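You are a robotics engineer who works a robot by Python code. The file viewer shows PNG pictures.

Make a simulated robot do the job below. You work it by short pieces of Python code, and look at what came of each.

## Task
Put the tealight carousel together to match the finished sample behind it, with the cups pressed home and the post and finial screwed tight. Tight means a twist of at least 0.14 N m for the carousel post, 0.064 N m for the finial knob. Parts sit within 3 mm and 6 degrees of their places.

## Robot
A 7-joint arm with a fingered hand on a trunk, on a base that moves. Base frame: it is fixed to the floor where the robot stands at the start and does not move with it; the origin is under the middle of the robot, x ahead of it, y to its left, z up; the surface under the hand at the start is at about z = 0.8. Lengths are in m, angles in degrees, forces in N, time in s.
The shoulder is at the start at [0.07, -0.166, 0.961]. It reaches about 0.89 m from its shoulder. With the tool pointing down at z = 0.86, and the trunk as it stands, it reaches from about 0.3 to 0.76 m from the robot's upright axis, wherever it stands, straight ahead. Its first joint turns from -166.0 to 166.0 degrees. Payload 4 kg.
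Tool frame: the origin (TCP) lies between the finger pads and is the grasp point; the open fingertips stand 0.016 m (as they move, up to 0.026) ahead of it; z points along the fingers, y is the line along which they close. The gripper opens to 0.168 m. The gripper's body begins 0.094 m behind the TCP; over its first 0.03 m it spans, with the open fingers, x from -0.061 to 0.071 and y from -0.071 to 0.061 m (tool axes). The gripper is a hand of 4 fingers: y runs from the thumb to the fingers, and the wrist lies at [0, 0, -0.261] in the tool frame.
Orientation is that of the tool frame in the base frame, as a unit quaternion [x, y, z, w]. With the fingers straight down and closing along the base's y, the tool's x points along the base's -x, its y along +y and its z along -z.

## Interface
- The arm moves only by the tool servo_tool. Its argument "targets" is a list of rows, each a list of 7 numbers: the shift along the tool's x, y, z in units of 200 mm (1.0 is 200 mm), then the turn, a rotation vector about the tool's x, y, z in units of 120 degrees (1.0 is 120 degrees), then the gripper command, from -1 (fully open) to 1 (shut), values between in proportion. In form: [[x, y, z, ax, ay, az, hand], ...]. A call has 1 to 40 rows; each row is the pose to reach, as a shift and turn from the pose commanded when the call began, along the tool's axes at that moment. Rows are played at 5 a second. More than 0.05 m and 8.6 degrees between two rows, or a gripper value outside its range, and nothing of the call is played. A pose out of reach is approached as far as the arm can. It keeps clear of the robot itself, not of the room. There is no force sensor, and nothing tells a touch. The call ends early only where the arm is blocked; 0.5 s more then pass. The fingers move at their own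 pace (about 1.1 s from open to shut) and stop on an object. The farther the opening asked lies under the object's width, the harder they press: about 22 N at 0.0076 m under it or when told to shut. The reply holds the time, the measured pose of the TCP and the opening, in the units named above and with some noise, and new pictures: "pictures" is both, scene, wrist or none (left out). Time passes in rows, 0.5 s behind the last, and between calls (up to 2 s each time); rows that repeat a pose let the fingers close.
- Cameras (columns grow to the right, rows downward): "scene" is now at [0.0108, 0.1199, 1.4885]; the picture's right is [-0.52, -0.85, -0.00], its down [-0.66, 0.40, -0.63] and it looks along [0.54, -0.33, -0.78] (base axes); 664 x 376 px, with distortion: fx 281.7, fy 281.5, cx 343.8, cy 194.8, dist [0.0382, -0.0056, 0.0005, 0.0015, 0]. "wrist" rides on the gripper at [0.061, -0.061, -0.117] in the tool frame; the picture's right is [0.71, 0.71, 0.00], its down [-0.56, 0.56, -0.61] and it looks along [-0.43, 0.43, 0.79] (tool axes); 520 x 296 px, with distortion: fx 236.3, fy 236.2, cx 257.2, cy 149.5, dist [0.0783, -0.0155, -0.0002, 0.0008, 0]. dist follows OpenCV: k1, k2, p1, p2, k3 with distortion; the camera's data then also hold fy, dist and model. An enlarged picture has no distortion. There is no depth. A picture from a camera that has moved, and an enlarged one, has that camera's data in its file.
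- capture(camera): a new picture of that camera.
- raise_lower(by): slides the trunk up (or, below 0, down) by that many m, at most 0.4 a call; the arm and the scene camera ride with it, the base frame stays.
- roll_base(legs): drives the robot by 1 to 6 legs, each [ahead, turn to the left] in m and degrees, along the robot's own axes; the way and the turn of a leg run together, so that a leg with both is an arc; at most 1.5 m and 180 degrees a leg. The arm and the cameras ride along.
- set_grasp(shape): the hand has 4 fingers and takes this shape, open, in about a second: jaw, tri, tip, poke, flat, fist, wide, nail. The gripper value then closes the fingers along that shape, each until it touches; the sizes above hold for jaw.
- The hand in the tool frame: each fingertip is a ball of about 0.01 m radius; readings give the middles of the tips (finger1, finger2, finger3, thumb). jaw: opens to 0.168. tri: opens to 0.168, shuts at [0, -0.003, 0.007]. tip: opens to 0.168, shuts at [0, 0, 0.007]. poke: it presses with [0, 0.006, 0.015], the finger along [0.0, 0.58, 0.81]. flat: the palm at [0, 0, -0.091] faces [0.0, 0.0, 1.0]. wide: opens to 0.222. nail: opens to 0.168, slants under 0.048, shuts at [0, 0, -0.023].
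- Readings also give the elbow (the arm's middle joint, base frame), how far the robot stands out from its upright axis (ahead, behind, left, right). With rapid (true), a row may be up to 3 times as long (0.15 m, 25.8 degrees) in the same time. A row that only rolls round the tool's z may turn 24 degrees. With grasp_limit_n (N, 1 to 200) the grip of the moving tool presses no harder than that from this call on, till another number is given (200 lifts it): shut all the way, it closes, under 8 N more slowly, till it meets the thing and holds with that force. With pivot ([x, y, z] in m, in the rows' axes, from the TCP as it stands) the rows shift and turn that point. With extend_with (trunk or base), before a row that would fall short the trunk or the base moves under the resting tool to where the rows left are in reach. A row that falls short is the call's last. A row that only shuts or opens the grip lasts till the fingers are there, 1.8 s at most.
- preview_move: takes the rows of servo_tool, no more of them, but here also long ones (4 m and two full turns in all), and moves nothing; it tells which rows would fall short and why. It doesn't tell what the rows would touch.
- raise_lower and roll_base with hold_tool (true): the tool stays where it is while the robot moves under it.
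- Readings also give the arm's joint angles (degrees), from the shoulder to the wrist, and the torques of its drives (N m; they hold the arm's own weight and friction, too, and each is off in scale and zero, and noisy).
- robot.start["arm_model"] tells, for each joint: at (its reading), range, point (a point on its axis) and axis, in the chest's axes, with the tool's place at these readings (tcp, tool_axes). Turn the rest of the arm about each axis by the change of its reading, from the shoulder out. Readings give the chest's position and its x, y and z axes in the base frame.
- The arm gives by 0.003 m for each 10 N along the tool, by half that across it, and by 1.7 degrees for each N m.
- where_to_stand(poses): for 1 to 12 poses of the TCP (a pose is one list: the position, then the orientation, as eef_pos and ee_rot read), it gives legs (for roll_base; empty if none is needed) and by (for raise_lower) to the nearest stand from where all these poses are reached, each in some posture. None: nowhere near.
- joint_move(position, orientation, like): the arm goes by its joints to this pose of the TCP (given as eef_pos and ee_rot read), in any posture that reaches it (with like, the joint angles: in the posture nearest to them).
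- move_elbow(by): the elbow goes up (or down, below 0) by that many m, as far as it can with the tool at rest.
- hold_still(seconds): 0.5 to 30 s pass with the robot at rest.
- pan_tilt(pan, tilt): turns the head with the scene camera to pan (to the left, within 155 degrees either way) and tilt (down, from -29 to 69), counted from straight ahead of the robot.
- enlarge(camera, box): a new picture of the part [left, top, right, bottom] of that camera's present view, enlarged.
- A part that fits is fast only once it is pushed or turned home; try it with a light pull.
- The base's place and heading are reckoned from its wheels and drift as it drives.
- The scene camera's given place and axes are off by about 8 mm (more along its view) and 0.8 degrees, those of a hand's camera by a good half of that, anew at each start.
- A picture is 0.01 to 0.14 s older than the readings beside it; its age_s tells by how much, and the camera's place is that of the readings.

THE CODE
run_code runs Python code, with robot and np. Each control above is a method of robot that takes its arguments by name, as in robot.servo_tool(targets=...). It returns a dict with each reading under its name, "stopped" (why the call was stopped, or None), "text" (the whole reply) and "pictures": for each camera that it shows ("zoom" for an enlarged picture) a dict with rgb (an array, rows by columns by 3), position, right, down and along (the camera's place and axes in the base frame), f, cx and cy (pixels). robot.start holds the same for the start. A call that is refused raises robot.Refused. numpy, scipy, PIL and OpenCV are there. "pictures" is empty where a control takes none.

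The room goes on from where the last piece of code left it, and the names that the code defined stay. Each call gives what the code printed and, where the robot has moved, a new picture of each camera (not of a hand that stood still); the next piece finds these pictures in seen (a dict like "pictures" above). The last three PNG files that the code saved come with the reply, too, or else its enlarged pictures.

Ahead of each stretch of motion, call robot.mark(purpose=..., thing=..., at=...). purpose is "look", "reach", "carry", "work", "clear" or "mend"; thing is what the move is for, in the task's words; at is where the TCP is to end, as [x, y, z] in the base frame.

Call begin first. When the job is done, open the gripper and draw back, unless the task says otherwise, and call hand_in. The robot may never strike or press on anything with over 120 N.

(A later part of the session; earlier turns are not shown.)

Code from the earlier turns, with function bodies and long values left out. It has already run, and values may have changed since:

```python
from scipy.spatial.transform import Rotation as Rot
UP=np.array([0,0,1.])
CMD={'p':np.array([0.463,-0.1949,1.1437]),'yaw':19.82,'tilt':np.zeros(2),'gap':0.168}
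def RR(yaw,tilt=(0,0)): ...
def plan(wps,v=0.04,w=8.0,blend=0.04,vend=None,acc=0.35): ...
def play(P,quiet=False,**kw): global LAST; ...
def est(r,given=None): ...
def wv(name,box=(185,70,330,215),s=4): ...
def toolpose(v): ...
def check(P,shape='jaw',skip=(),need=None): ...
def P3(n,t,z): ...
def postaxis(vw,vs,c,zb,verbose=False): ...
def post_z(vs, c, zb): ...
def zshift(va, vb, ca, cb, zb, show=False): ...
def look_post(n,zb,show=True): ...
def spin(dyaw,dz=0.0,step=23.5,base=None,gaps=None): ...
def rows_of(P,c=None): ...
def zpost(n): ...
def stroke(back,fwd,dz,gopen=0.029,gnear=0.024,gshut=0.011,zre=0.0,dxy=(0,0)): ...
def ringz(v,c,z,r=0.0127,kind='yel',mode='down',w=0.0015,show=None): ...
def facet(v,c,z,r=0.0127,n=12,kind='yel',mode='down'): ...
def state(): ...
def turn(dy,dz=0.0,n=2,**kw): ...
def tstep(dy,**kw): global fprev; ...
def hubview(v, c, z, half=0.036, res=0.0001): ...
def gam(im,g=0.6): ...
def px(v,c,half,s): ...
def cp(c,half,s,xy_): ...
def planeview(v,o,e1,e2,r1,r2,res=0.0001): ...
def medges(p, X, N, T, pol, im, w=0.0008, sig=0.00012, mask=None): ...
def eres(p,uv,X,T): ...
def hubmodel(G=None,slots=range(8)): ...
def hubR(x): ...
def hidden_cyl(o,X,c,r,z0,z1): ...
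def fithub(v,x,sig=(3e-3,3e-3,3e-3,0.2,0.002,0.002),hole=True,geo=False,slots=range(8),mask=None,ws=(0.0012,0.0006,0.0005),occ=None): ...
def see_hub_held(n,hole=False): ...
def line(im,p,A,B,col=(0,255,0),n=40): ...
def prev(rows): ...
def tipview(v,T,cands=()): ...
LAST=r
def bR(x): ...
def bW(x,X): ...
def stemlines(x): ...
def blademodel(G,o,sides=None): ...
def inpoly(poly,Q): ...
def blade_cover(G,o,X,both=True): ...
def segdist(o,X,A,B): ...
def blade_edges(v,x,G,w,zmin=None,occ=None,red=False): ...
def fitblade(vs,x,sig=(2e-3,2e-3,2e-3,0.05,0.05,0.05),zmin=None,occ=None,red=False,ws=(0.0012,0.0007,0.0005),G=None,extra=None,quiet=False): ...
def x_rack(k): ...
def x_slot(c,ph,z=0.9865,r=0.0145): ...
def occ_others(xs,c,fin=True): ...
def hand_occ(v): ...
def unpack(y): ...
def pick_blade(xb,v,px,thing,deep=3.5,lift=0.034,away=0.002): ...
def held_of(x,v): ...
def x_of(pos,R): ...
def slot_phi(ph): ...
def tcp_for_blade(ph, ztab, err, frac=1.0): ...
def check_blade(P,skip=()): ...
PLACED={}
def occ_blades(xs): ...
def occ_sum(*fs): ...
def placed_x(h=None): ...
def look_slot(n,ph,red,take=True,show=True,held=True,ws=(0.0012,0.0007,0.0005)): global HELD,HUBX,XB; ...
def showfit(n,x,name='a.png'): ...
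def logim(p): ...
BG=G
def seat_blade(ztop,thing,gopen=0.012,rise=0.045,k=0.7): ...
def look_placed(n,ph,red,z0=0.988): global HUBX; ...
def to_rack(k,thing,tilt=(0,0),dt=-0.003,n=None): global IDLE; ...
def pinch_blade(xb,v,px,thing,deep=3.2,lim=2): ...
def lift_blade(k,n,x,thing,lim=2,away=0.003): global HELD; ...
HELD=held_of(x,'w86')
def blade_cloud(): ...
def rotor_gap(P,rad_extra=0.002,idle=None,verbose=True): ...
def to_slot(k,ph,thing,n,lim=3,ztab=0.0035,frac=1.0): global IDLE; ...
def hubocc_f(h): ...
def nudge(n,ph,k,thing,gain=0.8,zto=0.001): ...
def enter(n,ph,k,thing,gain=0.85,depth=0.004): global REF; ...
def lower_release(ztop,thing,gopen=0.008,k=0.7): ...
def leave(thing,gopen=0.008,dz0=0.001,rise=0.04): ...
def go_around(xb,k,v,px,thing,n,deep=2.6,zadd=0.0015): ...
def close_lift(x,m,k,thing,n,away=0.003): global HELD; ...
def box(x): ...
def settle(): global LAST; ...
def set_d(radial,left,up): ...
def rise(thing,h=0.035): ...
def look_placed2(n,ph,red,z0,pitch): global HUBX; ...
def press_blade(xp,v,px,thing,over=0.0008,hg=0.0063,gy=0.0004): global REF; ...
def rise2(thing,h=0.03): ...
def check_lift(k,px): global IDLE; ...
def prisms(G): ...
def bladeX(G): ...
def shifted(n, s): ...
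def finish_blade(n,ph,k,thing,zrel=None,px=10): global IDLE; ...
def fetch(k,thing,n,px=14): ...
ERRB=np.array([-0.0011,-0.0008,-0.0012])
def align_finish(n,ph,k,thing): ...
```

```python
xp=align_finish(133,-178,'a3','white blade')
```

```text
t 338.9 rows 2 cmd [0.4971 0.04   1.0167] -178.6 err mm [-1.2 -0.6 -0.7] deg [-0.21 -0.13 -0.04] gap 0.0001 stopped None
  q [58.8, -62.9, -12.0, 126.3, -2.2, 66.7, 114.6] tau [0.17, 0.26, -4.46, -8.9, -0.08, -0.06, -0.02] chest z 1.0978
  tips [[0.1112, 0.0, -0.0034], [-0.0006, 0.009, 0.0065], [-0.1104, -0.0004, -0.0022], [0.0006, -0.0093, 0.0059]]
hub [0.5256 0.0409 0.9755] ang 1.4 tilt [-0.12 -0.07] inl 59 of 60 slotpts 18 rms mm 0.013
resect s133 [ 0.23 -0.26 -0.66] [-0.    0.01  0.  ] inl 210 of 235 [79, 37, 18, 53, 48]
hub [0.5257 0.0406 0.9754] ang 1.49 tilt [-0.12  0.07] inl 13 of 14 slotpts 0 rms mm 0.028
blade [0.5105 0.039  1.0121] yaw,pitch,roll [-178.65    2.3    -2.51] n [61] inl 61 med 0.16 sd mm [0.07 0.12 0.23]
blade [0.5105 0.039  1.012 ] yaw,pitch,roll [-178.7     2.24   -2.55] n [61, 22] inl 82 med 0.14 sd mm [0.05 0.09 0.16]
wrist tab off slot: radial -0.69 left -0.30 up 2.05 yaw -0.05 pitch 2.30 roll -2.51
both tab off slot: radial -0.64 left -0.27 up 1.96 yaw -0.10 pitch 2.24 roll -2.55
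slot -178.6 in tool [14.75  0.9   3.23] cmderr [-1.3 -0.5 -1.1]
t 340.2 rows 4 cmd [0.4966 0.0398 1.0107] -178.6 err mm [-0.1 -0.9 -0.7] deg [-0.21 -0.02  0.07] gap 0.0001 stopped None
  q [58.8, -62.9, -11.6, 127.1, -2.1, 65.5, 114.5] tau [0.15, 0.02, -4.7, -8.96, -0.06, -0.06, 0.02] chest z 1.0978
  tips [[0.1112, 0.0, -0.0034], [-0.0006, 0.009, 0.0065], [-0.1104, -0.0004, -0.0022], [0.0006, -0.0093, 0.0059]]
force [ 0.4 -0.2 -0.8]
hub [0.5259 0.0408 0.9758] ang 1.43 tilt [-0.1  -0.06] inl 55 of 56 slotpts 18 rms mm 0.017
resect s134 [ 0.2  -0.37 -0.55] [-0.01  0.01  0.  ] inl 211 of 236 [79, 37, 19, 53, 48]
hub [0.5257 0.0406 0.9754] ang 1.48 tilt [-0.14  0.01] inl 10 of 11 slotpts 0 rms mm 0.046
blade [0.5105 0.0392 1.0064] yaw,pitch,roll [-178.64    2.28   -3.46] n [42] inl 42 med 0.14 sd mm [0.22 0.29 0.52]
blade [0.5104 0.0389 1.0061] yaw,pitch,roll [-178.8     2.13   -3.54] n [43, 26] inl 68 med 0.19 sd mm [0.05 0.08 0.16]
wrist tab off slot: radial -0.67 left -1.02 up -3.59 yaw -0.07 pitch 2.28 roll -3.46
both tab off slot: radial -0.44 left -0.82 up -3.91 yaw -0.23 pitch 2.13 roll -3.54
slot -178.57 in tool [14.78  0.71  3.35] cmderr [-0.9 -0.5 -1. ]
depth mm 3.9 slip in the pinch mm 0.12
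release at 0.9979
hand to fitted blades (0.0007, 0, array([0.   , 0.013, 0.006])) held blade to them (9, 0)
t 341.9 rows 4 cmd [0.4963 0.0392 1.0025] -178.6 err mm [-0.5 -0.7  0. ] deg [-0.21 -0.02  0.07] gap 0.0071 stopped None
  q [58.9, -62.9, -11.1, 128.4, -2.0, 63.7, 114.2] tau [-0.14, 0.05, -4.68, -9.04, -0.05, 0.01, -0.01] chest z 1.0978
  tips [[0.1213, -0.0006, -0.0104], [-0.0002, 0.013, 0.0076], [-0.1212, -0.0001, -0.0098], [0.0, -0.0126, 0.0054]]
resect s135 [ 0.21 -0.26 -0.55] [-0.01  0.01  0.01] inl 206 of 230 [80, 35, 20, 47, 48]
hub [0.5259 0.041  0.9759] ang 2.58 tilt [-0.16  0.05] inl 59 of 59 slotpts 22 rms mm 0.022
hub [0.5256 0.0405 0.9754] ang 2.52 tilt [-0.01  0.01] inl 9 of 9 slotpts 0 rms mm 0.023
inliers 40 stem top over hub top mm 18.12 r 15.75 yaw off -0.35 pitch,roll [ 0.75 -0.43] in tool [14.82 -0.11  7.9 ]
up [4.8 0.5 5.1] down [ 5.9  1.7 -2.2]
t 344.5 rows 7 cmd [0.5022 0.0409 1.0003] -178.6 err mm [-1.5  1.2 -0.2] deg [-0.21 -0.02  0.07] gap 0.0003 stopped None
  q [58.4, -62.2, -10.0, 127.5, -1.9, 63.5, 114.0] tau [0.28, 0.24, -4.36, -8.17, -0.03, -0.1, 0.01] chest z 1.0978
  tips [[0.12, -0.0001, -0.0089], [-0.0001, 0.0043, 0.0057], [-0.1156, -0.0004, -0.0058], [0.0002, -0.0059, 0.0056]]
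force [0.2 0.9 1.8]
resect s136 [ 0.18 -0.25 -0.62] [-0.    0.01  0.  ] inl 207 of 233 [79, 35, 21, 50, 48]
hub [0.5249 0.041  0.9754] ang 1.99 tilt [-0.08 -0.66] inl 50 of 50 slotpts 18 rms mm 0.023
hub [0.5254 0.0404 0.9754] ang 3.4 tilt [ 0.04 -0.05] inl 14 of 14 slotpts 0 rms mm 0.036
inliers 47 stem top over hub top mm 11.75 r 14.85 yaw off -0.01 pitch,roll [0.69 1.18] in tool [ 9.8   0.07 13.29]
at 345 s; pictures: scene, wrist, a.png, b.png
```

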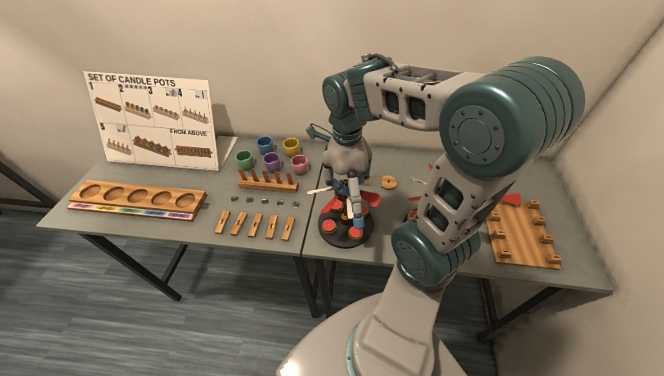

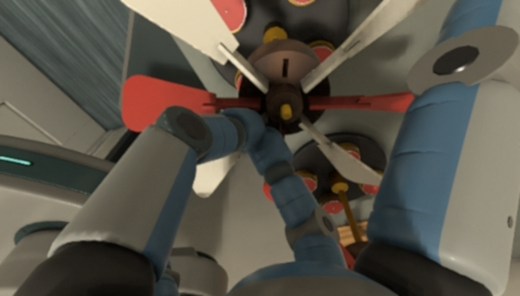

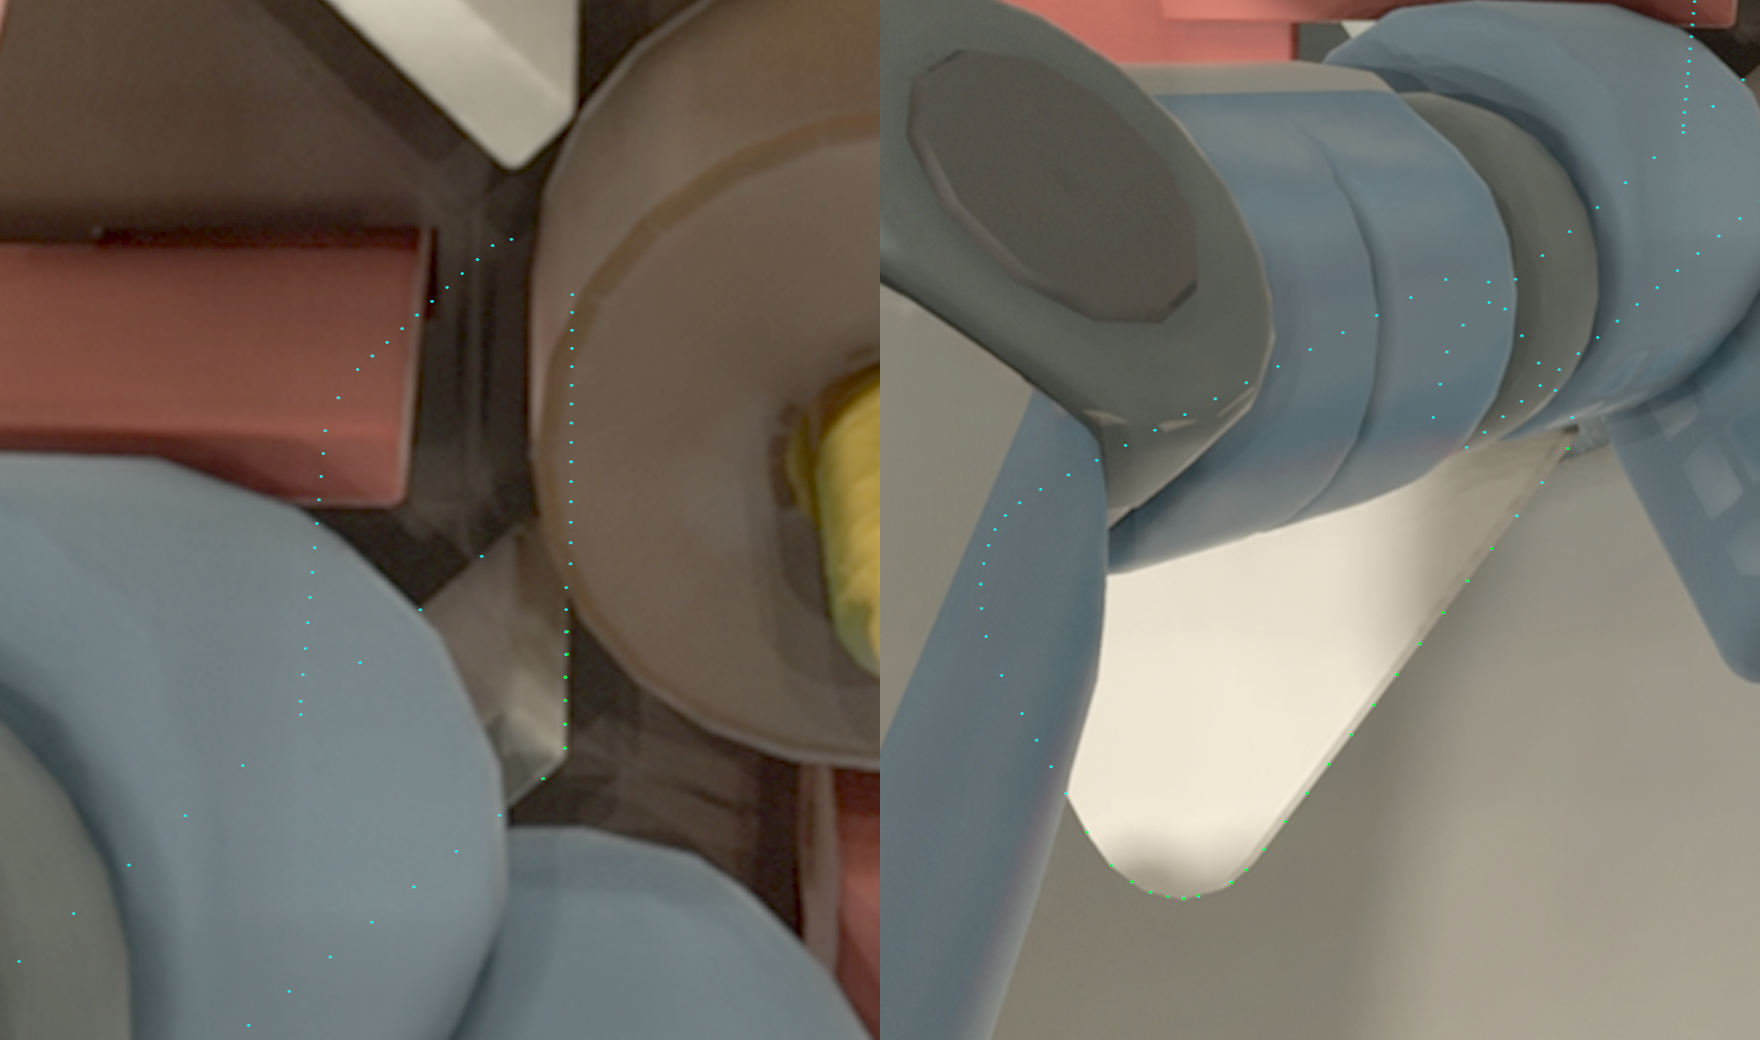

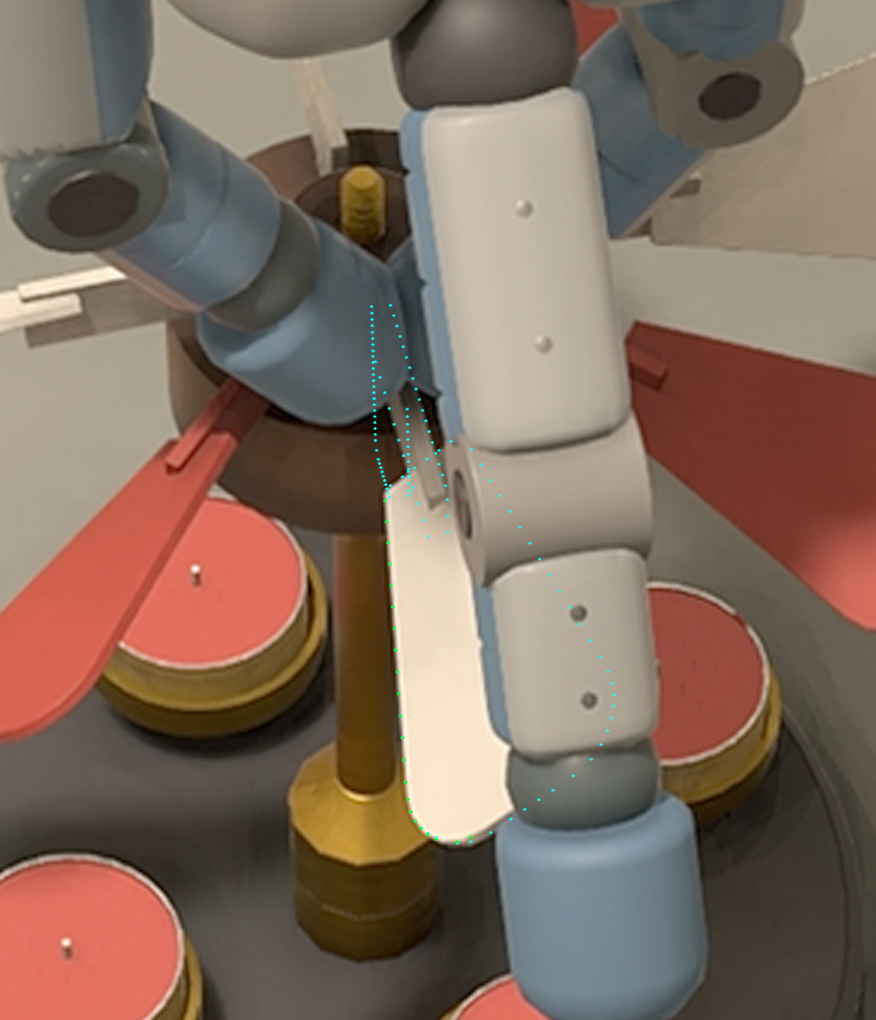

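```python
PLACED[-176.5]=('a3',0.001)
rise2('white blade')
xp=look_placed2(137,-178,False,0.9875,2)
fetch('a4','red blade',138)
d=to_slot('a4',47,'red blade',141,ztab=0.003,frac=0.8)
```

```text
resect s137 [ 0.23 -0.33 -0.59] [-0.01  0.01  0.  ] inl 209 of 231 [78, 36, 15, 54, 48]
hub [0.5258 0.0399 0.976 ] ang 2.03 tilt [-0.09 -0.08] inl 64 of 64 slotpts 18 rms mm 0.012
hub [0.5257 0.0406 0.9754] ang 2.08 tilt [-0.04  0.06] inl 15 of 15 slotpts 0 rms mm 0.018
inliers 30 stem top over hub top mm 12.19 r 15.14 yaw off -0.06 pitch,roll [ 1.61 -0.21] in tool [ 9.58  0.49 41.83]
rows 19 {'sample': (0.0326, 18), 'sample2': (0.0338, 6), 'post': (0.0245, 0), 'myrotor': (0.0183, 0)}
t 349.9 rows 19 cmd [ 0.5099 -0.4328  0.875 ] -108.1 err mm [-1.9 -0.4 -1.2] deg [-0.08  0.09 -0.07] gap 0.022 stopped None
  q [103.1, -41.6, 43.4, 80.2, -1.5, 56.8, -22.3] tau [-0.49, 0.65, -13.15, -9.08, -0.12, 0.13, 0.0] chest z 1.0981
  tips [[0.1239, -0.0001, -0.0124], [-0.0002, 0.0203, 0.0069], [-0.1237, 0.0001, -0.0135], [0.0002, -0.0199, 0.007]]
blade [ 0.5125 -0.4199  0.845 ] yaw,pitch,roll [-107.91    1.77   -0.12] n [59] inl 59 med 0.17 sd mm [0.13 0.17 0.4 ]
off the scene fit [-0.7  0.6  1. ] cmderr [-1.3  0.2 -0.6]
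t 351.2 rows 4 cmd [ 0.5085 -0.4326  0.8507] -108.1 err mm [-0.5 -1.9  1.4] deg [-0.02 -0.   -0.07] gap 0.0135 stopped None
  q [103.0, -41.2, 45.9, 80.9, -1.5, 53.6, -22.5] tau [0.32, -0.2, -13.6, -8.11, -0.07, 0.02, -0.02] chest z 1.0981
  tips [[0.1213, 0.0002, -0.0098], [-0.0003, 0.0143, 0.006], [-0.1205, -0.0001, -0.0103], [-0.0003, -0.014, 0.0059]]
blade [ 0.5121 -0.4206  0.8454] yaw,pitch,roll [-108.     1.8   -0.6] n [54] inl 54 med 0.15 sd mm [0.13 0.16 0.33]
in tool [14.38  0.2   6.32] to go (n,t,z) [-0.59  0.45 -2.21] wall gap 122.1
t 354.2 rows 5 cmd [ 0.5075 -0.434   0.8831] -108.1 err mm [-1.8 -0.1  1.7] deg [-0.02 -0.   -0.07] gap 0.0003 stopped None
  q [102.4, -40.4, 41.9, 80.7, -1.7, 57.7, -22.6] tau [-0.47, 0.33, -13.08, -9.11, -0.2, 0.14, -0.02] chest z 1.0981
  tips [[0.111, -0.0008, -0.003], [0.0003, 0.011, 0.0064], [-0.1116, 0.0002, -0.0033], [-0.0002, -0.0078, 0.006]]
blade [ 0.5124 -0.421   0.881 ] yaw,pitch,roll [-107.92    2.29   -0.47] n [66] inl 65 med 0.2 sd mm [0.09 0.09 0.22]
in tool [13.65  1.81  3.57]
47.02730906677533 [0.5473 0.0608 1.0179] 46.8561950141267 [ 1.0354 -0.4121]
rows 29 {'post': (0.0154, 28), 'myhub': (0.0257, 28)}
blade {'post': (0.0067, 27), 'myhub': (0.004, 28)}
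hand to fitted blades (0.014, 28, array([ 0.   , -0.01 ,  0.006])) held blade to them (0.009, 28)
t 356.3 rows 29 cmd [0.5473 0.0608 1.0179] 46.9 err mm [ -57.2 -537.2   44.7] deg [   0.6     2.54 -151.54] gap 0.0003 stopped None
  q [76.4, 1.6, 32.7, 59.8, -15.9, 88.1, -27.5] tau [0.13, -0.23, -12.3, -10.12, 0.06, 0.16, 0.03] chest z 1.0988
  tips [[0.111, -0.0008, -0.003], [0.0004, 0.0098, 0.0057], [-0.1116, 0.0002, -0.0033], [-0.0002, -0.0069, 0.0058]]
Traceback (most recent call last):
  File "code171", line 5, in <module>
    d=to_slot('a4',47,'red blade',141,ztab=0.003,frac=0.8)
  File "code139", line 30, in to_slot
    d=look_slot(n,ph,RED[k],show=False,ws=(0.0025,0.0015,0.001,0.0007,0.0005)); showfit(n,XB); return d
  File "code129", line 20, in look_slot
    h=fithub(vw,HUBX,sig=(2e-3,2e-3,2e-3,0.1,0.01,0.01),hole=False,ws=(0.002,0.0012,0.0006,0.0005),occ=occ_sum(occ_blades([x]+placed_x()),hand_occ(vw))); Uh=fithub.U
  File "code108", line 46, in fithub
    ok&=g>0.25*np.percentile(g[ok],60)
               ~~~~~~~~~~~~~^^^^^^^^^^
IndexError: index -1 is out of bounds for axis 0 with size 0
at 356 s; pictures: scene, wrist, a.png
```

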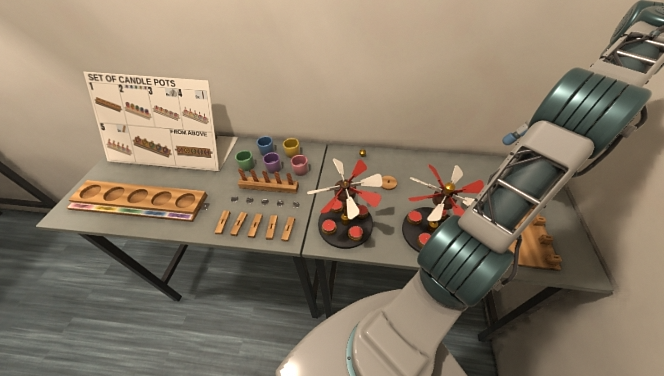

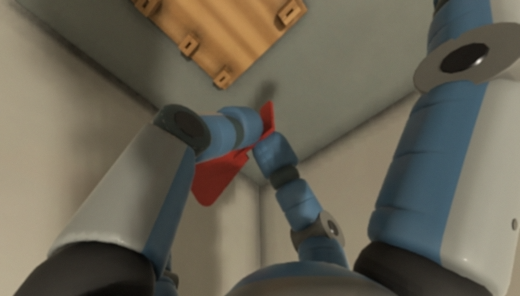

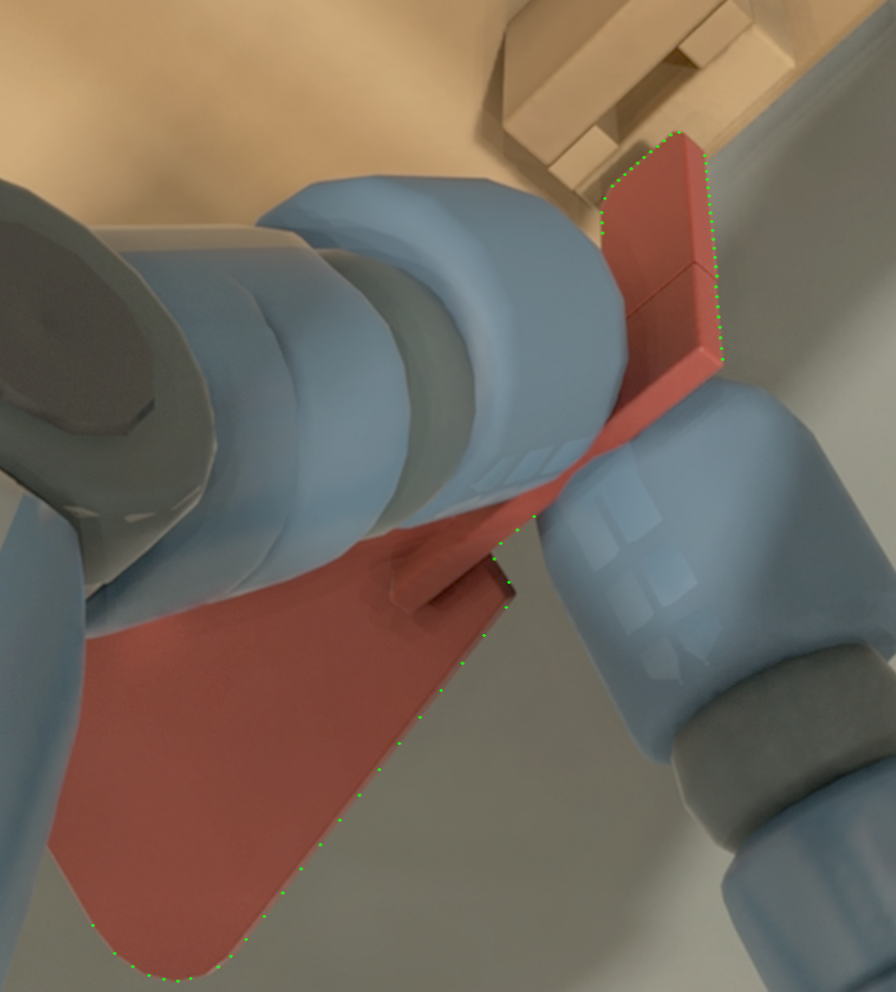

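```python
t,R=est(LAST); e=(R*RR(-105).inv()).as_rotvec(); yw0=-105+np.degrees(e[2]); tl0=np.degrees((R*RR(yw0).inv()).as_rotvec()[:2])
CMD.update(p=t-np.array([-0.001,-0.0006,0.0]),yaw=float(yw0),tilt=tl0,gap=0.0); print(CMD)
wv('w141',(165,60,320,235),5); t,R=toolpose('w141')
xh=fitblade(['w141'],x_of(t+R.apply(HELD[0]),R*HELD[1]),red=True,ws=(0.002,0.0014,0.001,0.0007,0.0005),sig=(1e-3,1e-3,1e-3,0.03,0.03,0.03)); HELD=held_of(xh,'w141'); print(HELD[0])
ph=slot_phi(47); hov,yw,tl=tcp_for_blade(ph,0.003,ERRB,0.8)
P=plan([dict(p=hov+[0,-0.02,0.05],yaw=yw,tilt=tl,blend=0.02),dict(p=hov+[0,0,0.034],v=0.025)],v=0.045)
check(P,shape='tip',need=0.004); check_blade(P); rotor_gap(P)
r=robot.preview_move(targets=rows_of(P)); print(r['text'][:700])
```

```text
{'p': array([ 0.4911, -0.4756,  1.0628]), 'yaw': -104.72504334937933, 'tilt': array([ 0.8163, -0.0933]), 'gap': 0.0}
blade [ 0.4951 -0.4639  1.0596] yaw,pitch,roll [-104.54    2.5    -0.72] n [66] inl 66 med 0.08 sd mm [0.09 0.08 0.2 ]
[0.0135 0.0019 0.0034]
rows 22 {}
blade {'sample': (0.0264, 7), 'post': (0.0177, 21), 'myrotor': (0.0165, 21)}
hand to fitted blades (0.0455, 21, array([ 0.   , -0.01 ,  0.006])) held blade to them (0.0278, 21)
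every row is in reach
fingertips at the last pose, as now bent (base frame): [[0.468, -0.024, 1.052], [0.537, 0.064, 1.046], [0.62, 0.138, 1.057], [0.549, 0.053, 1.046]]
at 356 s; pictures: scene, wrist, 1937_zoom.png, 1938_zoom.png, 1939_zoom.png
```

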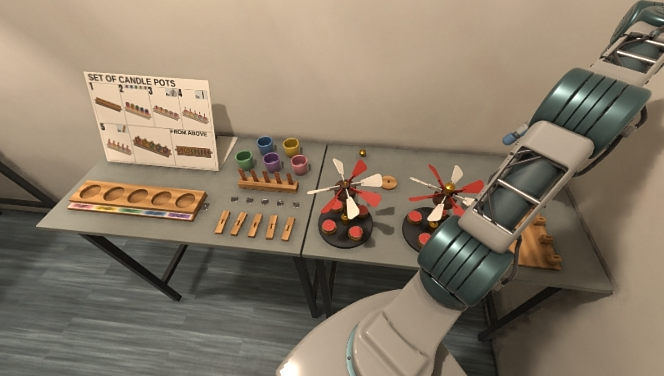

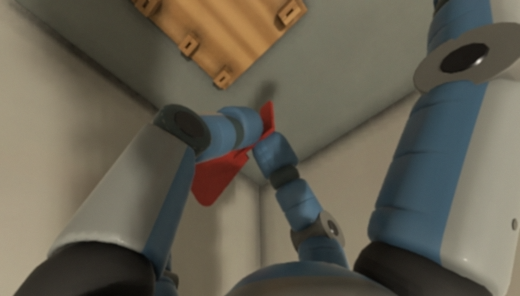

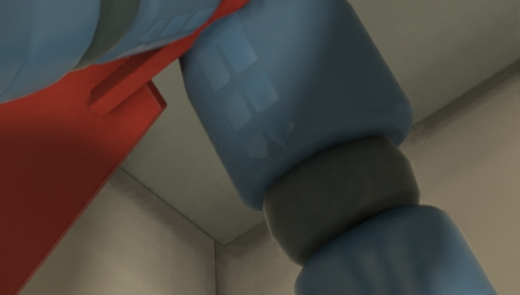

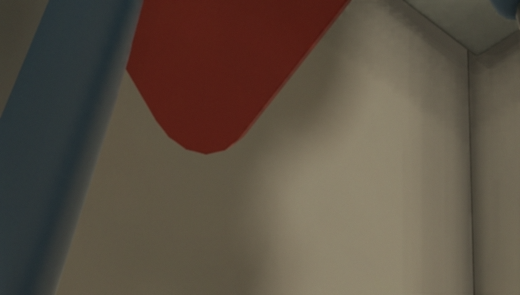

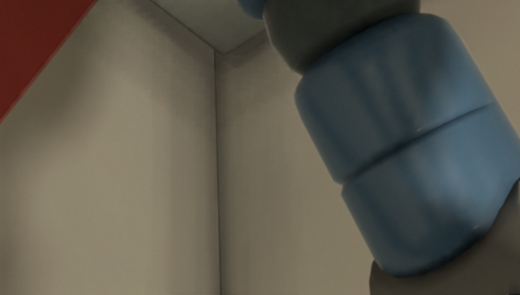

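```python
import inspect
P2=np.vstack([P[:-1]]+[[*(hov+UP*h),yw,*tl,0] for h in (0.030,0.019,0.009,0.003,0.0)])
print(P2[-7:].round(4))
check(P2,'tip',skip=('myhub','myrotor','post')); check_blade(P2,skip=('myhub','myrotor','post')); g=rotor_gap(P2)
pv=robot.preview_move(targets=rows_of(P2)); print(pv['text'][:300])
```

```text
[[ 0.5464  0.0349  1.0661 44.4959  1.2888 -0.5584  0.    ]
 [ 0.5473  0.054   1.0571 46.7922  1.2961 -0.5655  0.    ]
 [ 0.5473  0.0607  1.0478 46.8245  1.2962 -0.5656  0.    ]
 [ 0.5473  0.0607  1.0368 46.8245  1.2962 -0.5656  0.    ]
 [ 0.5473  0.0607  1.0268 46.8245  1.2962 -0.5656  0.    ]
 [ 0.5473  0.0607  1.0208 46.8245  1.2962 -0.5656  0.    ]
 [ 0.5473  0.0607  1.0178 46.8245  1.2962 -0.5656  0.    ]]
rows 26 {}
blade {'sample': (0.0264, 7)}
hand to fitted blades (0.0139, 25, array([ 0.   , -0.01 ,  0.006])) held blade to them (0.009, 25)
every row is in reach
fingertips at the last pose, as now bent (base frame): [[0.468, -0.024, 1.018], [0.537, 0.064, 1.012], [0.62, 0.138, 1.023], [0.549, 0.052, 1.012]]
at 356 s; pictures: scene, wrist
```

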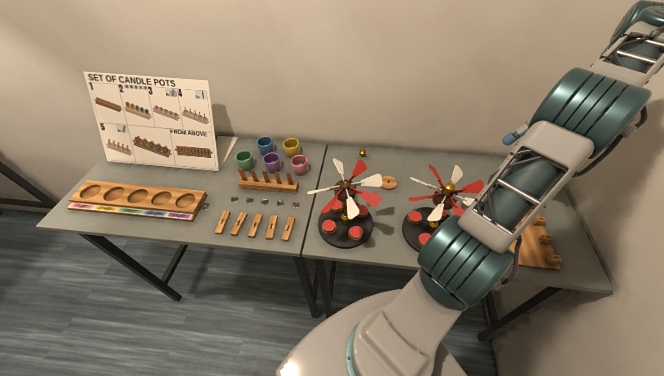

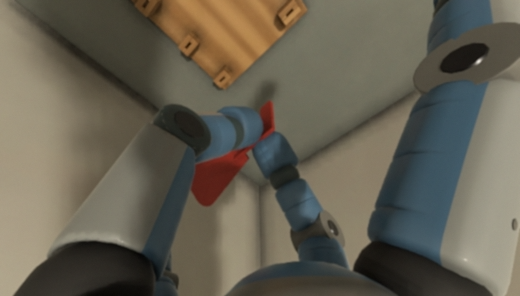

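```python
robot.mark(purpose='carry',thing='red blade',at=[float(x) for x in hov])
r=play(P2,grasp_limit_n=3); print('reach' in r['text'])
d=look_slot(142,47,True,show=False,ws=(0.0025,0.0015,0.001,0.0007,0.0005)); showfit(142,XB)
```

```text
t 361.9 rows 26 cmd [0.5473 0.0607 1.0178] 46.8 err mm [-4.6 -3.  -0.3] deg [-0.01 -0.38  0.1 ] gap 0.0012 stopped None
  q [53.2, -55.3, -6.4, 120.5, -2.0, 64.7, -113.1] tau [0.22, 0.43, -5.79, -8.86, -0.03, -0.04, 0.0] chest z 1.0987
  tips [[0.111, -0.0008, -0.003], [0.0004, 0.0098, 0.0057], [-0.1106, 0.0005, -0.0012], [0.0003, -0.008, 0.0059]]
False
hub [0.5257 0.041  0.9761] ang 1.94 tilt [ 0.23 -0.15] inl 47 of 48 slotpts 9 rms mm 0.017
resect s142 [ 0.3  -0.34 -0.71] [-0.    0.01  0.  ] inl 220 of 251 [79, 36, 32, 56, 48]
hub [0.5256 0.0403 0.9754] ang 3.74 tilt [0.17 0.09] inl 33 of 33 slotpts 1 rms mm 0.038
blade [0.5327 0.0483 1.0137] yaw,pitch,roll [46.89 -0.32  2.8 ] n [57] inl 57 med 0.32 sd mm [0.06 0.17 0.31]
blade [0.5326 0.0484 1.0135] yaw,pitch,roll [46.75 -0.51  2.75] n [57, 47] inl 103 med 0.33 sd mm [0.04 0.05 0.1 ]
wrist tab off slot: radial -3.62 left 1.91 up 3.91 yaw -0.06 pitch -0.32 roll 2.80
both tab off slot: radial -3.47 left 2.01 up 3.71 yaw -0.19 pitch -0.51 roll 2.75
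slot 46.94 in tool [13.55  1.41  3.11] cmderr [-4.5 -3.5 -0.9]
at 362 s; pictures: scene, wrist, a.png, b.png
```

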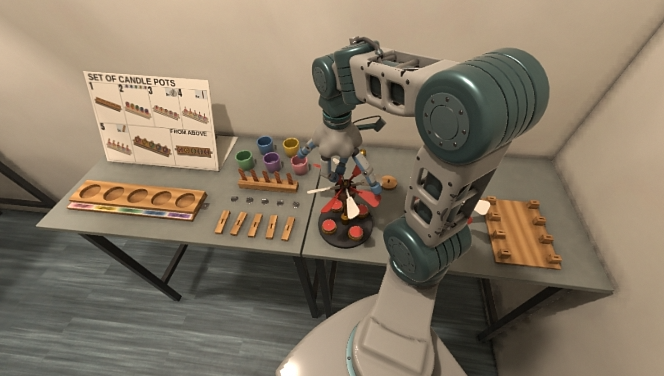

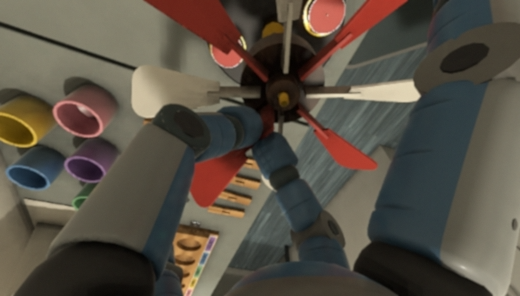

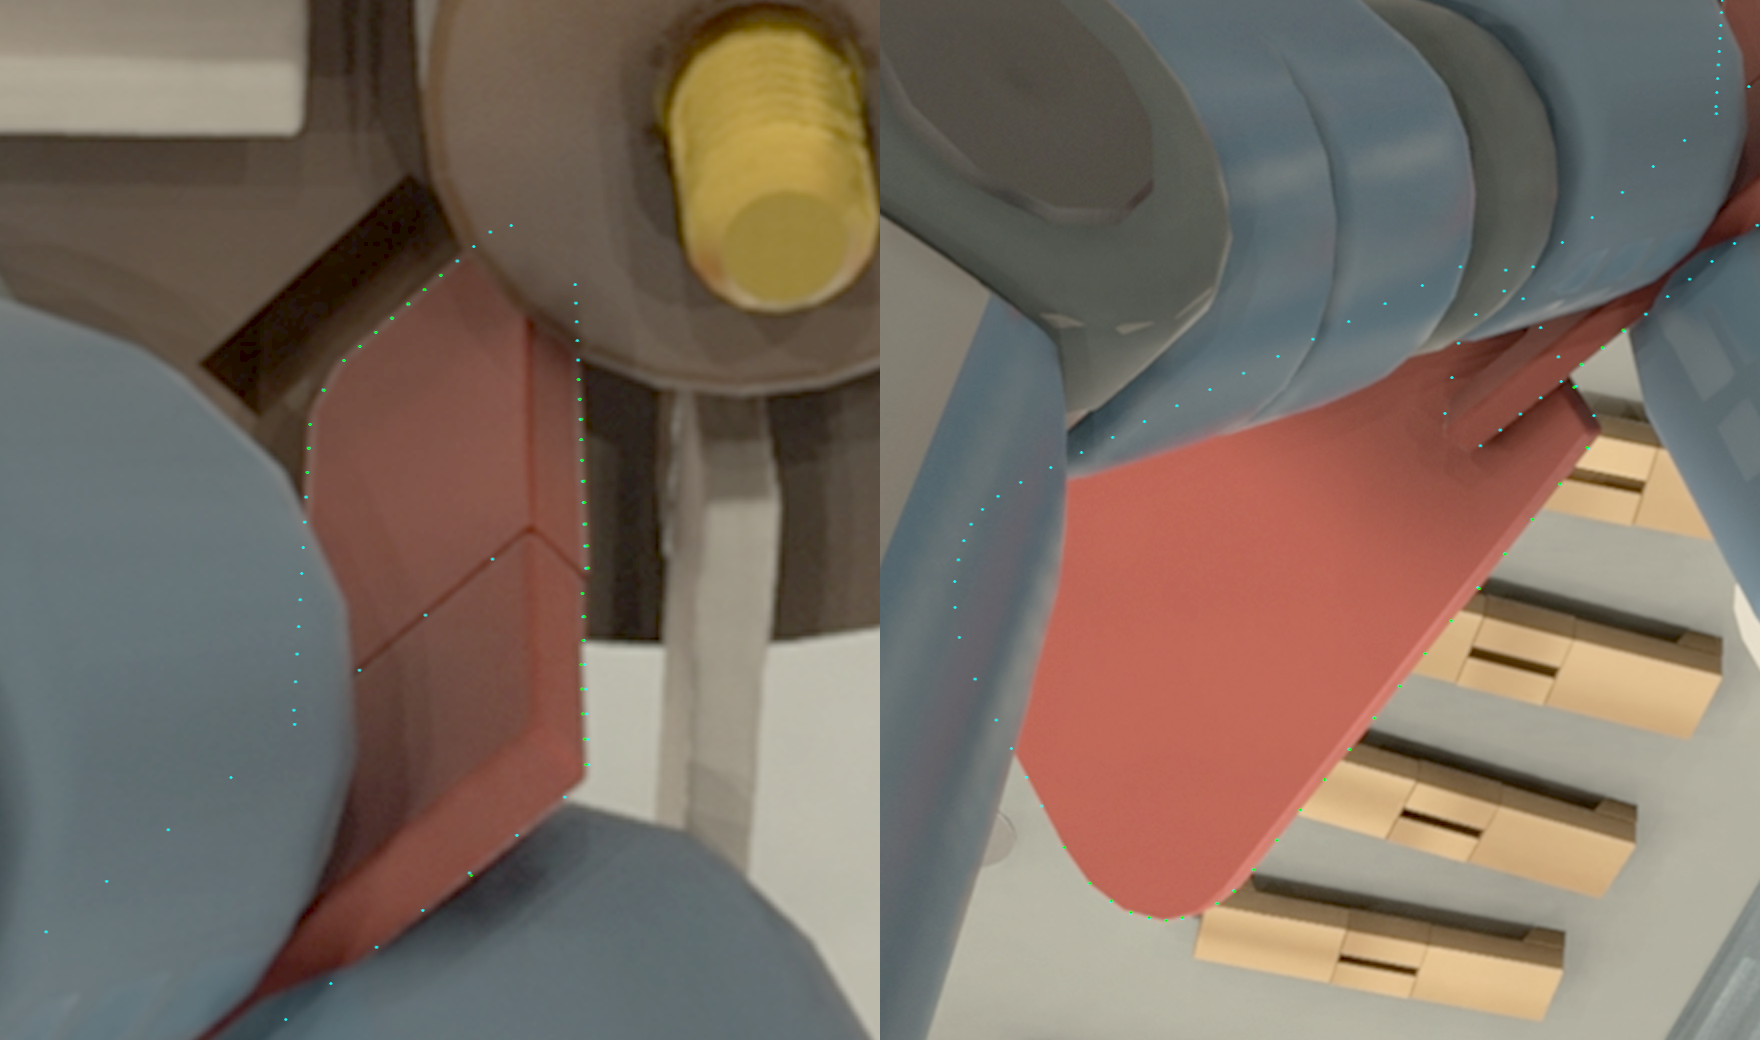

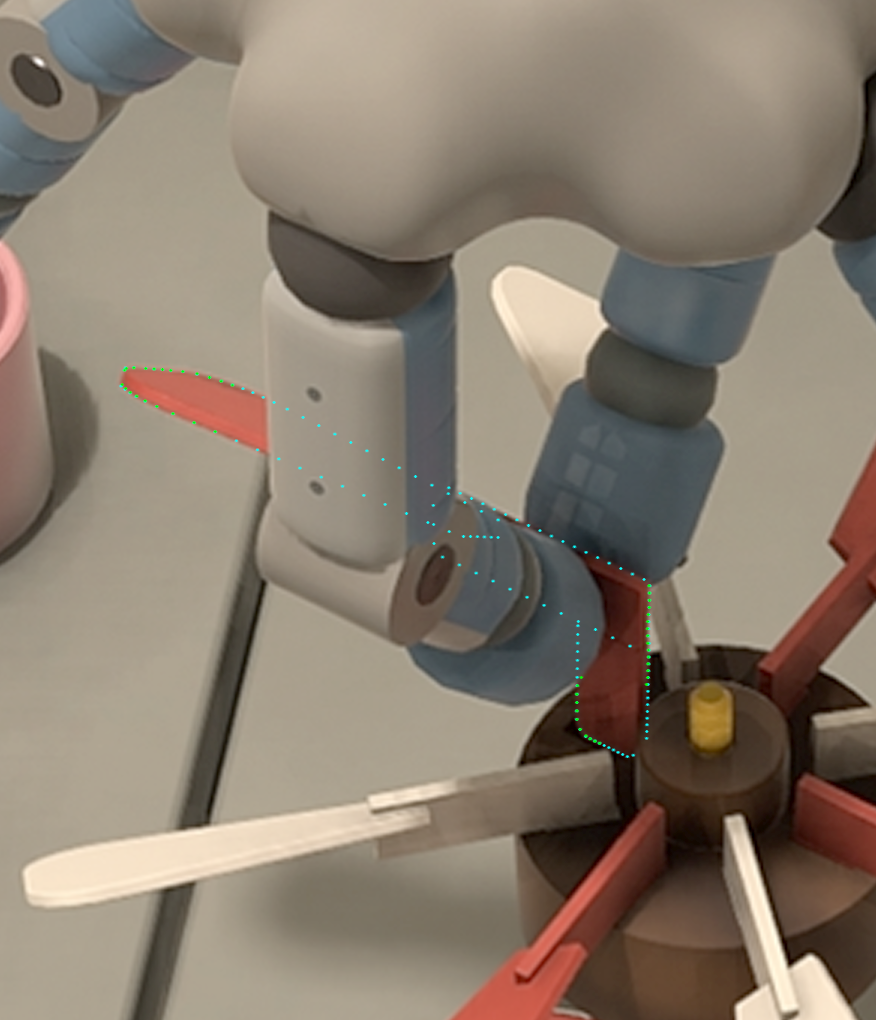

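```python
CMD['p']=CMD['p']+np.array([-0.0035,-0.0026,0.0])
d=nudge(143,47,'a4','red blade',gain=0.85,zto=0.0028)
```

```text
t 362.6 rows 2 cmd [0.5471 0.0591 1.0169] 46.8 err mm [ 0.2 -1.4  0.9] deg [-0.06 -0.27  0.1 ] gap 0.0012 stopped None
  q [53.0, -54.8, -5.7, 119.8, -2.0, 64.7, -113.4] tau [0.09, 0.06, -5.96, -9.18, -0.05, -0.05, -0.02] chest z 1.0987
  tips [[0.111, -0.0008, -0.003], [0.0004, 0.0098, 0.0057], [-0.1106, 0.0005, -0.0012], [0.0003, -0.008, 0.0059]]
hub [0.526  0.0412 0.9761] ang 1.8 tilt [-0.01 -0.04] inl 40 of 40 slotpts 1 rms mm 0.02
resect s143 [ 0.3 -0.3 -0.8] [-0.    0.01  0.  ] inl 219 of 252 [78, 37, 32, 56, 49]
hub [0.5256 0.0406 0.9754] ang 6.05 tilt [0.04 0.11] inl 40 of 43 slotpts 7 rms mm 0.051
blade [0.5364 0.0486 1.0138] yaw,pitch,roll [47.13  0.91  2.26] n [64] inl 64 med 0.33 sd mm [0.07 0.14 0.28]
blade [0.5362 0.0487 1.0133] yaw,pitch,roll [47.01  0.59  2.26] n [63, 55] inl 118 med 0.34 sd mm [0.04 0.05 0.07]
wrist tab off slot: radial -1.79 left -0.98 up 3.90 yaw 0.33 pitch 0.91 roll 2.26
both tab off slot: radial -1.56 left -0.79 up 3.44 yaw 0.22 pitch 0.59 roll 2.26
slot 46.8 in tool [13.48  1.43  3.05] cmderr [-0.6 -1.6 -0.2]
at 363 s; pictures: scene, wrist, a.png, b.png
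```

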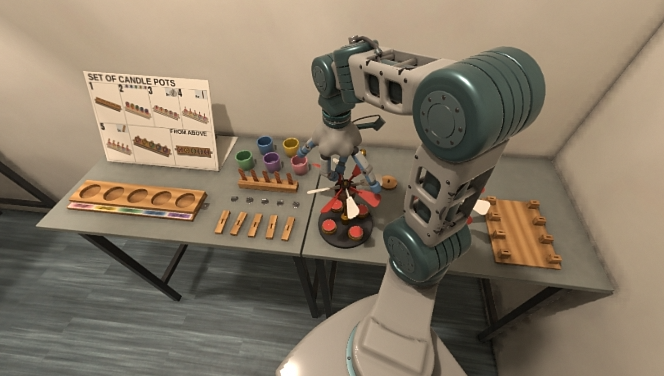

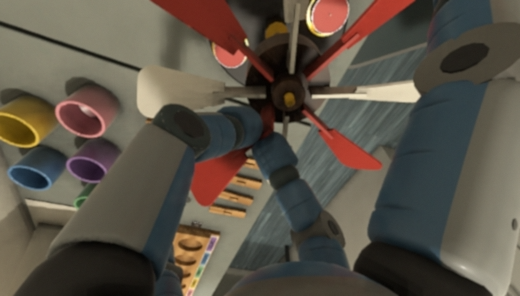

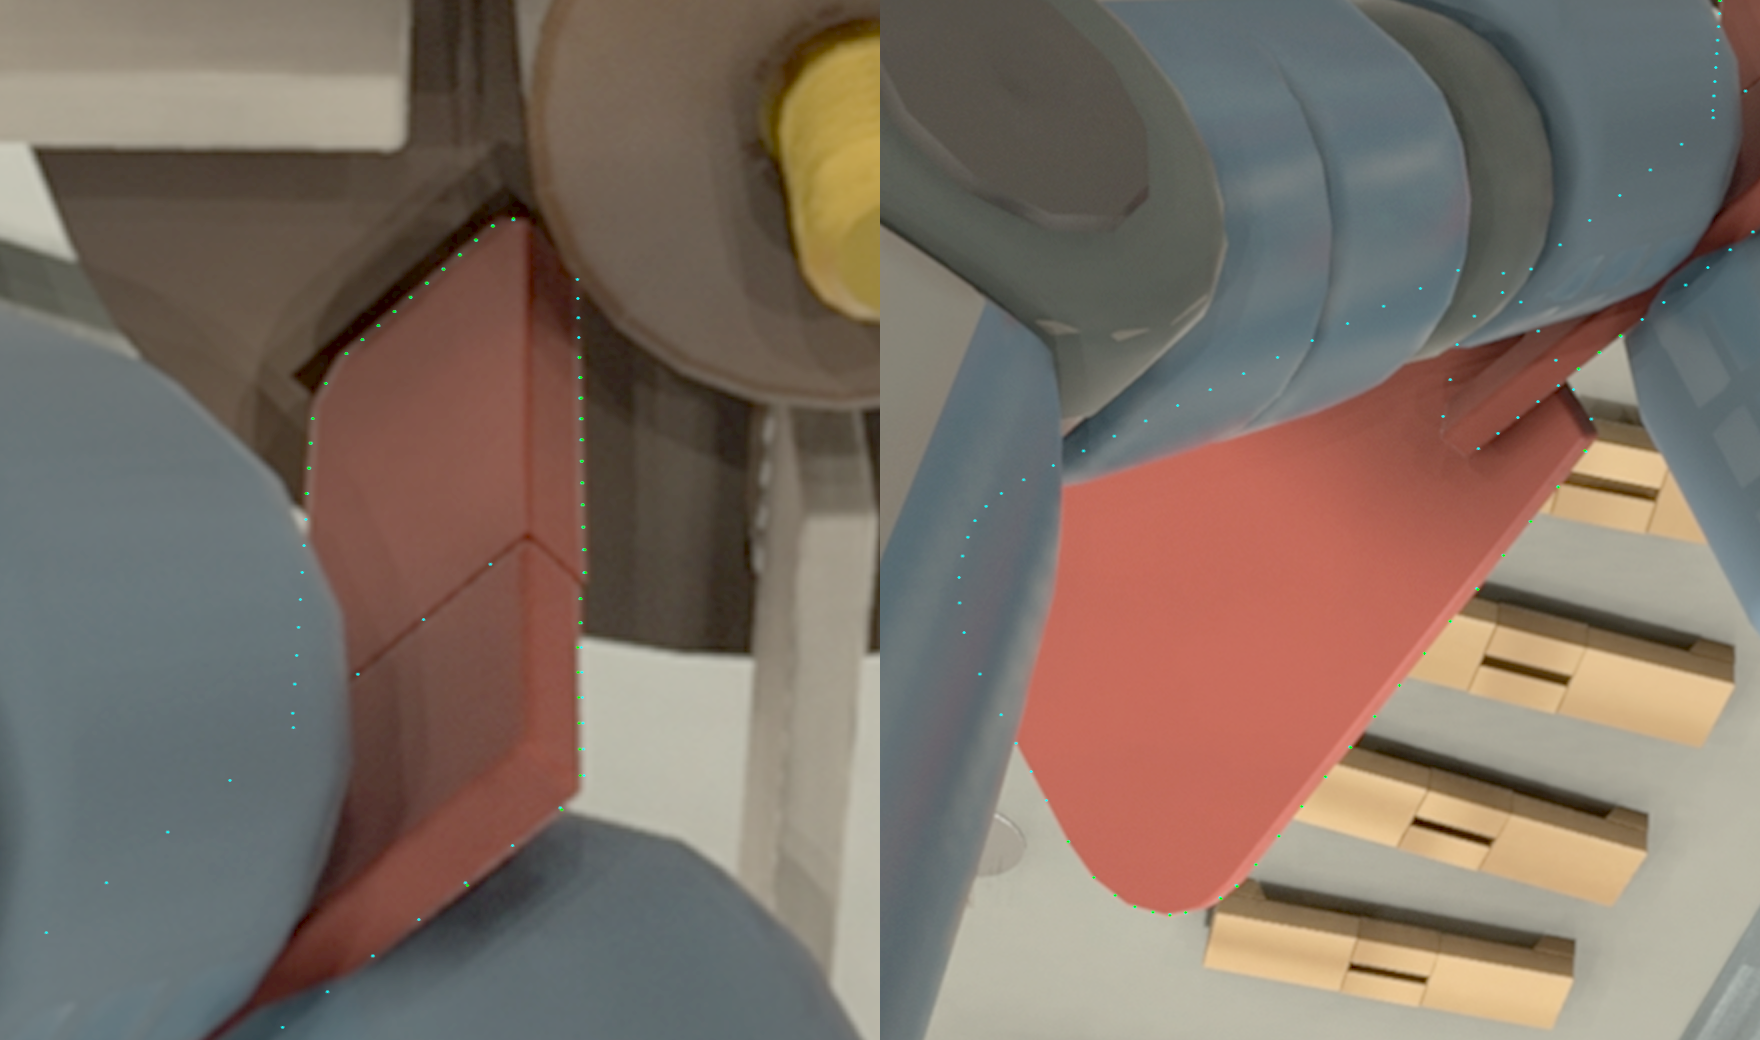

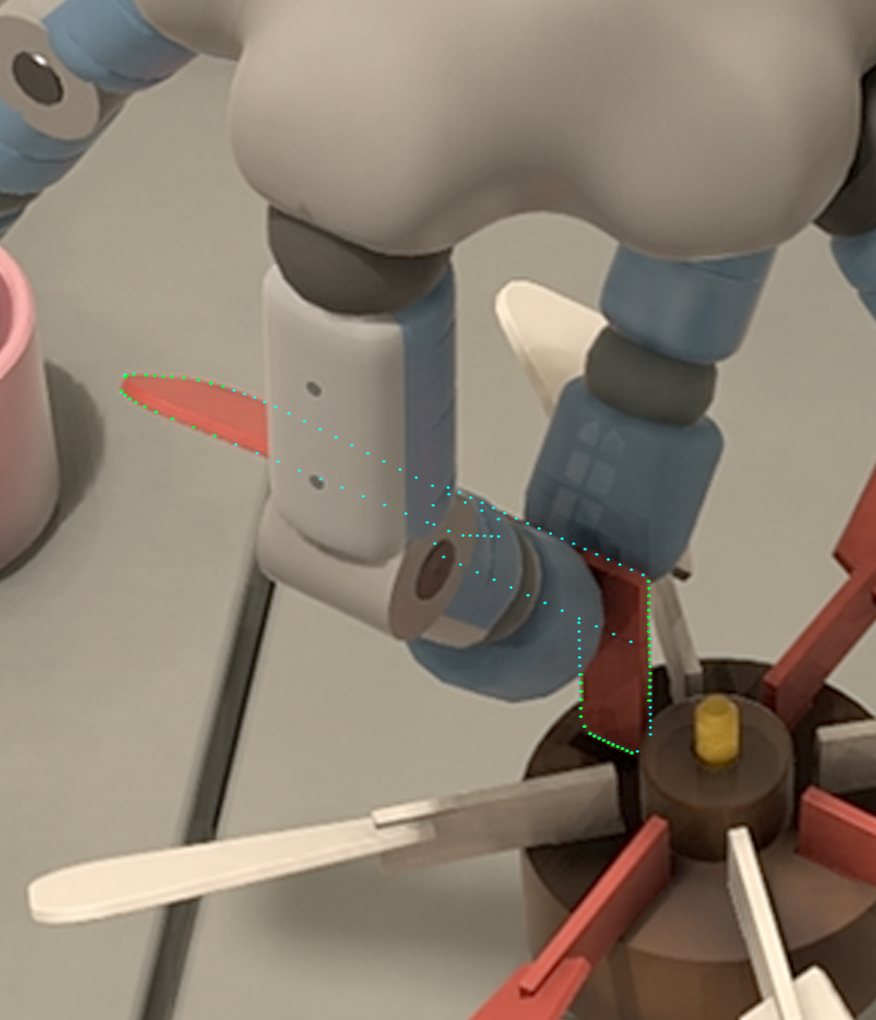

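```python
ph=look_slot.ph; u=np.array([np.cos(np.radians(ph)),np.sin(np.radians(ph)),0])
R0=RR(CMD['yaw'],CMD['tilt']); tl1=CMD['tilt']-2.0*u[:2]; R1=RR(CMD['yaw'],tl1)
xx=x_of(CMD['p']+R1.apply(HELD[0]),R1*HELD[1]); x0=x_of(CMD['p']+R0.apply(HELD[0]),R0*HELD[1]); print(np.degrees(x0[3:]),np.degrees(xx[3:]))
sh=bW(xx,[5,0,-BG['D']])-bW(x0,[5,0,-BG['D']]); print('tab shift from the tilt',sh*1e3,'needed',look_slot.d*1e3)
```

```text
[46.9456  0.6867  2.4942] [93.7423  0.8922  0.4797]
tab shift from the tilt [ 7.1437 -4.6411 -0.0497] needed [ 0.492   1.6795 -3.4398]
at 363 s; pictures: none, as the robot has not moved
```

```python
R0=Rot.from_quat([0,1,0,0])
print('check deg',np.degrees((Rot.from_quat(LAST['ee_rot'])*RR(CMD['yaw'],CMD['tilt']).inv()).as_rotvec()).round(2))
import types
used={}
for k,f in list(globals().items()):
    if isinstance(f,types.FunctionType) and f.__globals__ is globals():
        def names(c):
            s=set(c.co_names)
            for cc in c.co_consts:
                if isinstance(cc,types.CodeType): s|=names(cc)
            return s
        for n_ in names(f.__code__):
            if n_ in globals() and not isinstance(globals()[n_],(types.FunctionType,types.ModuleType)): used.setdefault(n_,[]).append(k)
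print(sorted(used))
```

```text
check deg [-0.06 -0.27  0.1 ]
['AM', 'AX', 'BG', 'BL', 'CAL', 'CMD', 'CUPR', 'E', 'ERRB', 'ERRP', 'EXTRA', 'FP', 'FR2', 'FREE', 'G', 'G0', 'GMAX', 'HELD', 'HG', 'HIN', 'HUBX', 'IDLE', 'IDLE0', 'IDX', 'II', 'IJ', 'IU', 'KNOWN', 'LAST', 'LEVEL', 'LM', 'LOG', 'M', 'MP', 'MR', 'N3', 'NDIR', 'NS', 'NV', 'OBS', 'OBST', 'PEG', 'PLACED', 'PLATE', 'PT', 'Q0', 'R0', 'RD', 'RED', 'REF', 'RNG', 'Rot', 'S0', 'SAMPLE', 'SEATED', 'STUD', 'SYMX', 'T3', 'TLH', 'TLR', 'UP', 'V', 'VN', 'VN0', 'VS', 'W0', 'WALLN', 'WALLT', 'XB', 'XR', 'YB', 'YW', 'Z', 'ZP', 'ZSEAT', 'ZT', 'd', 'fprev', 'h2', 'nn', 'ph', 'robot', 'tt', 'x']
at 363 s; pictures: none, as the robot has not moved
```

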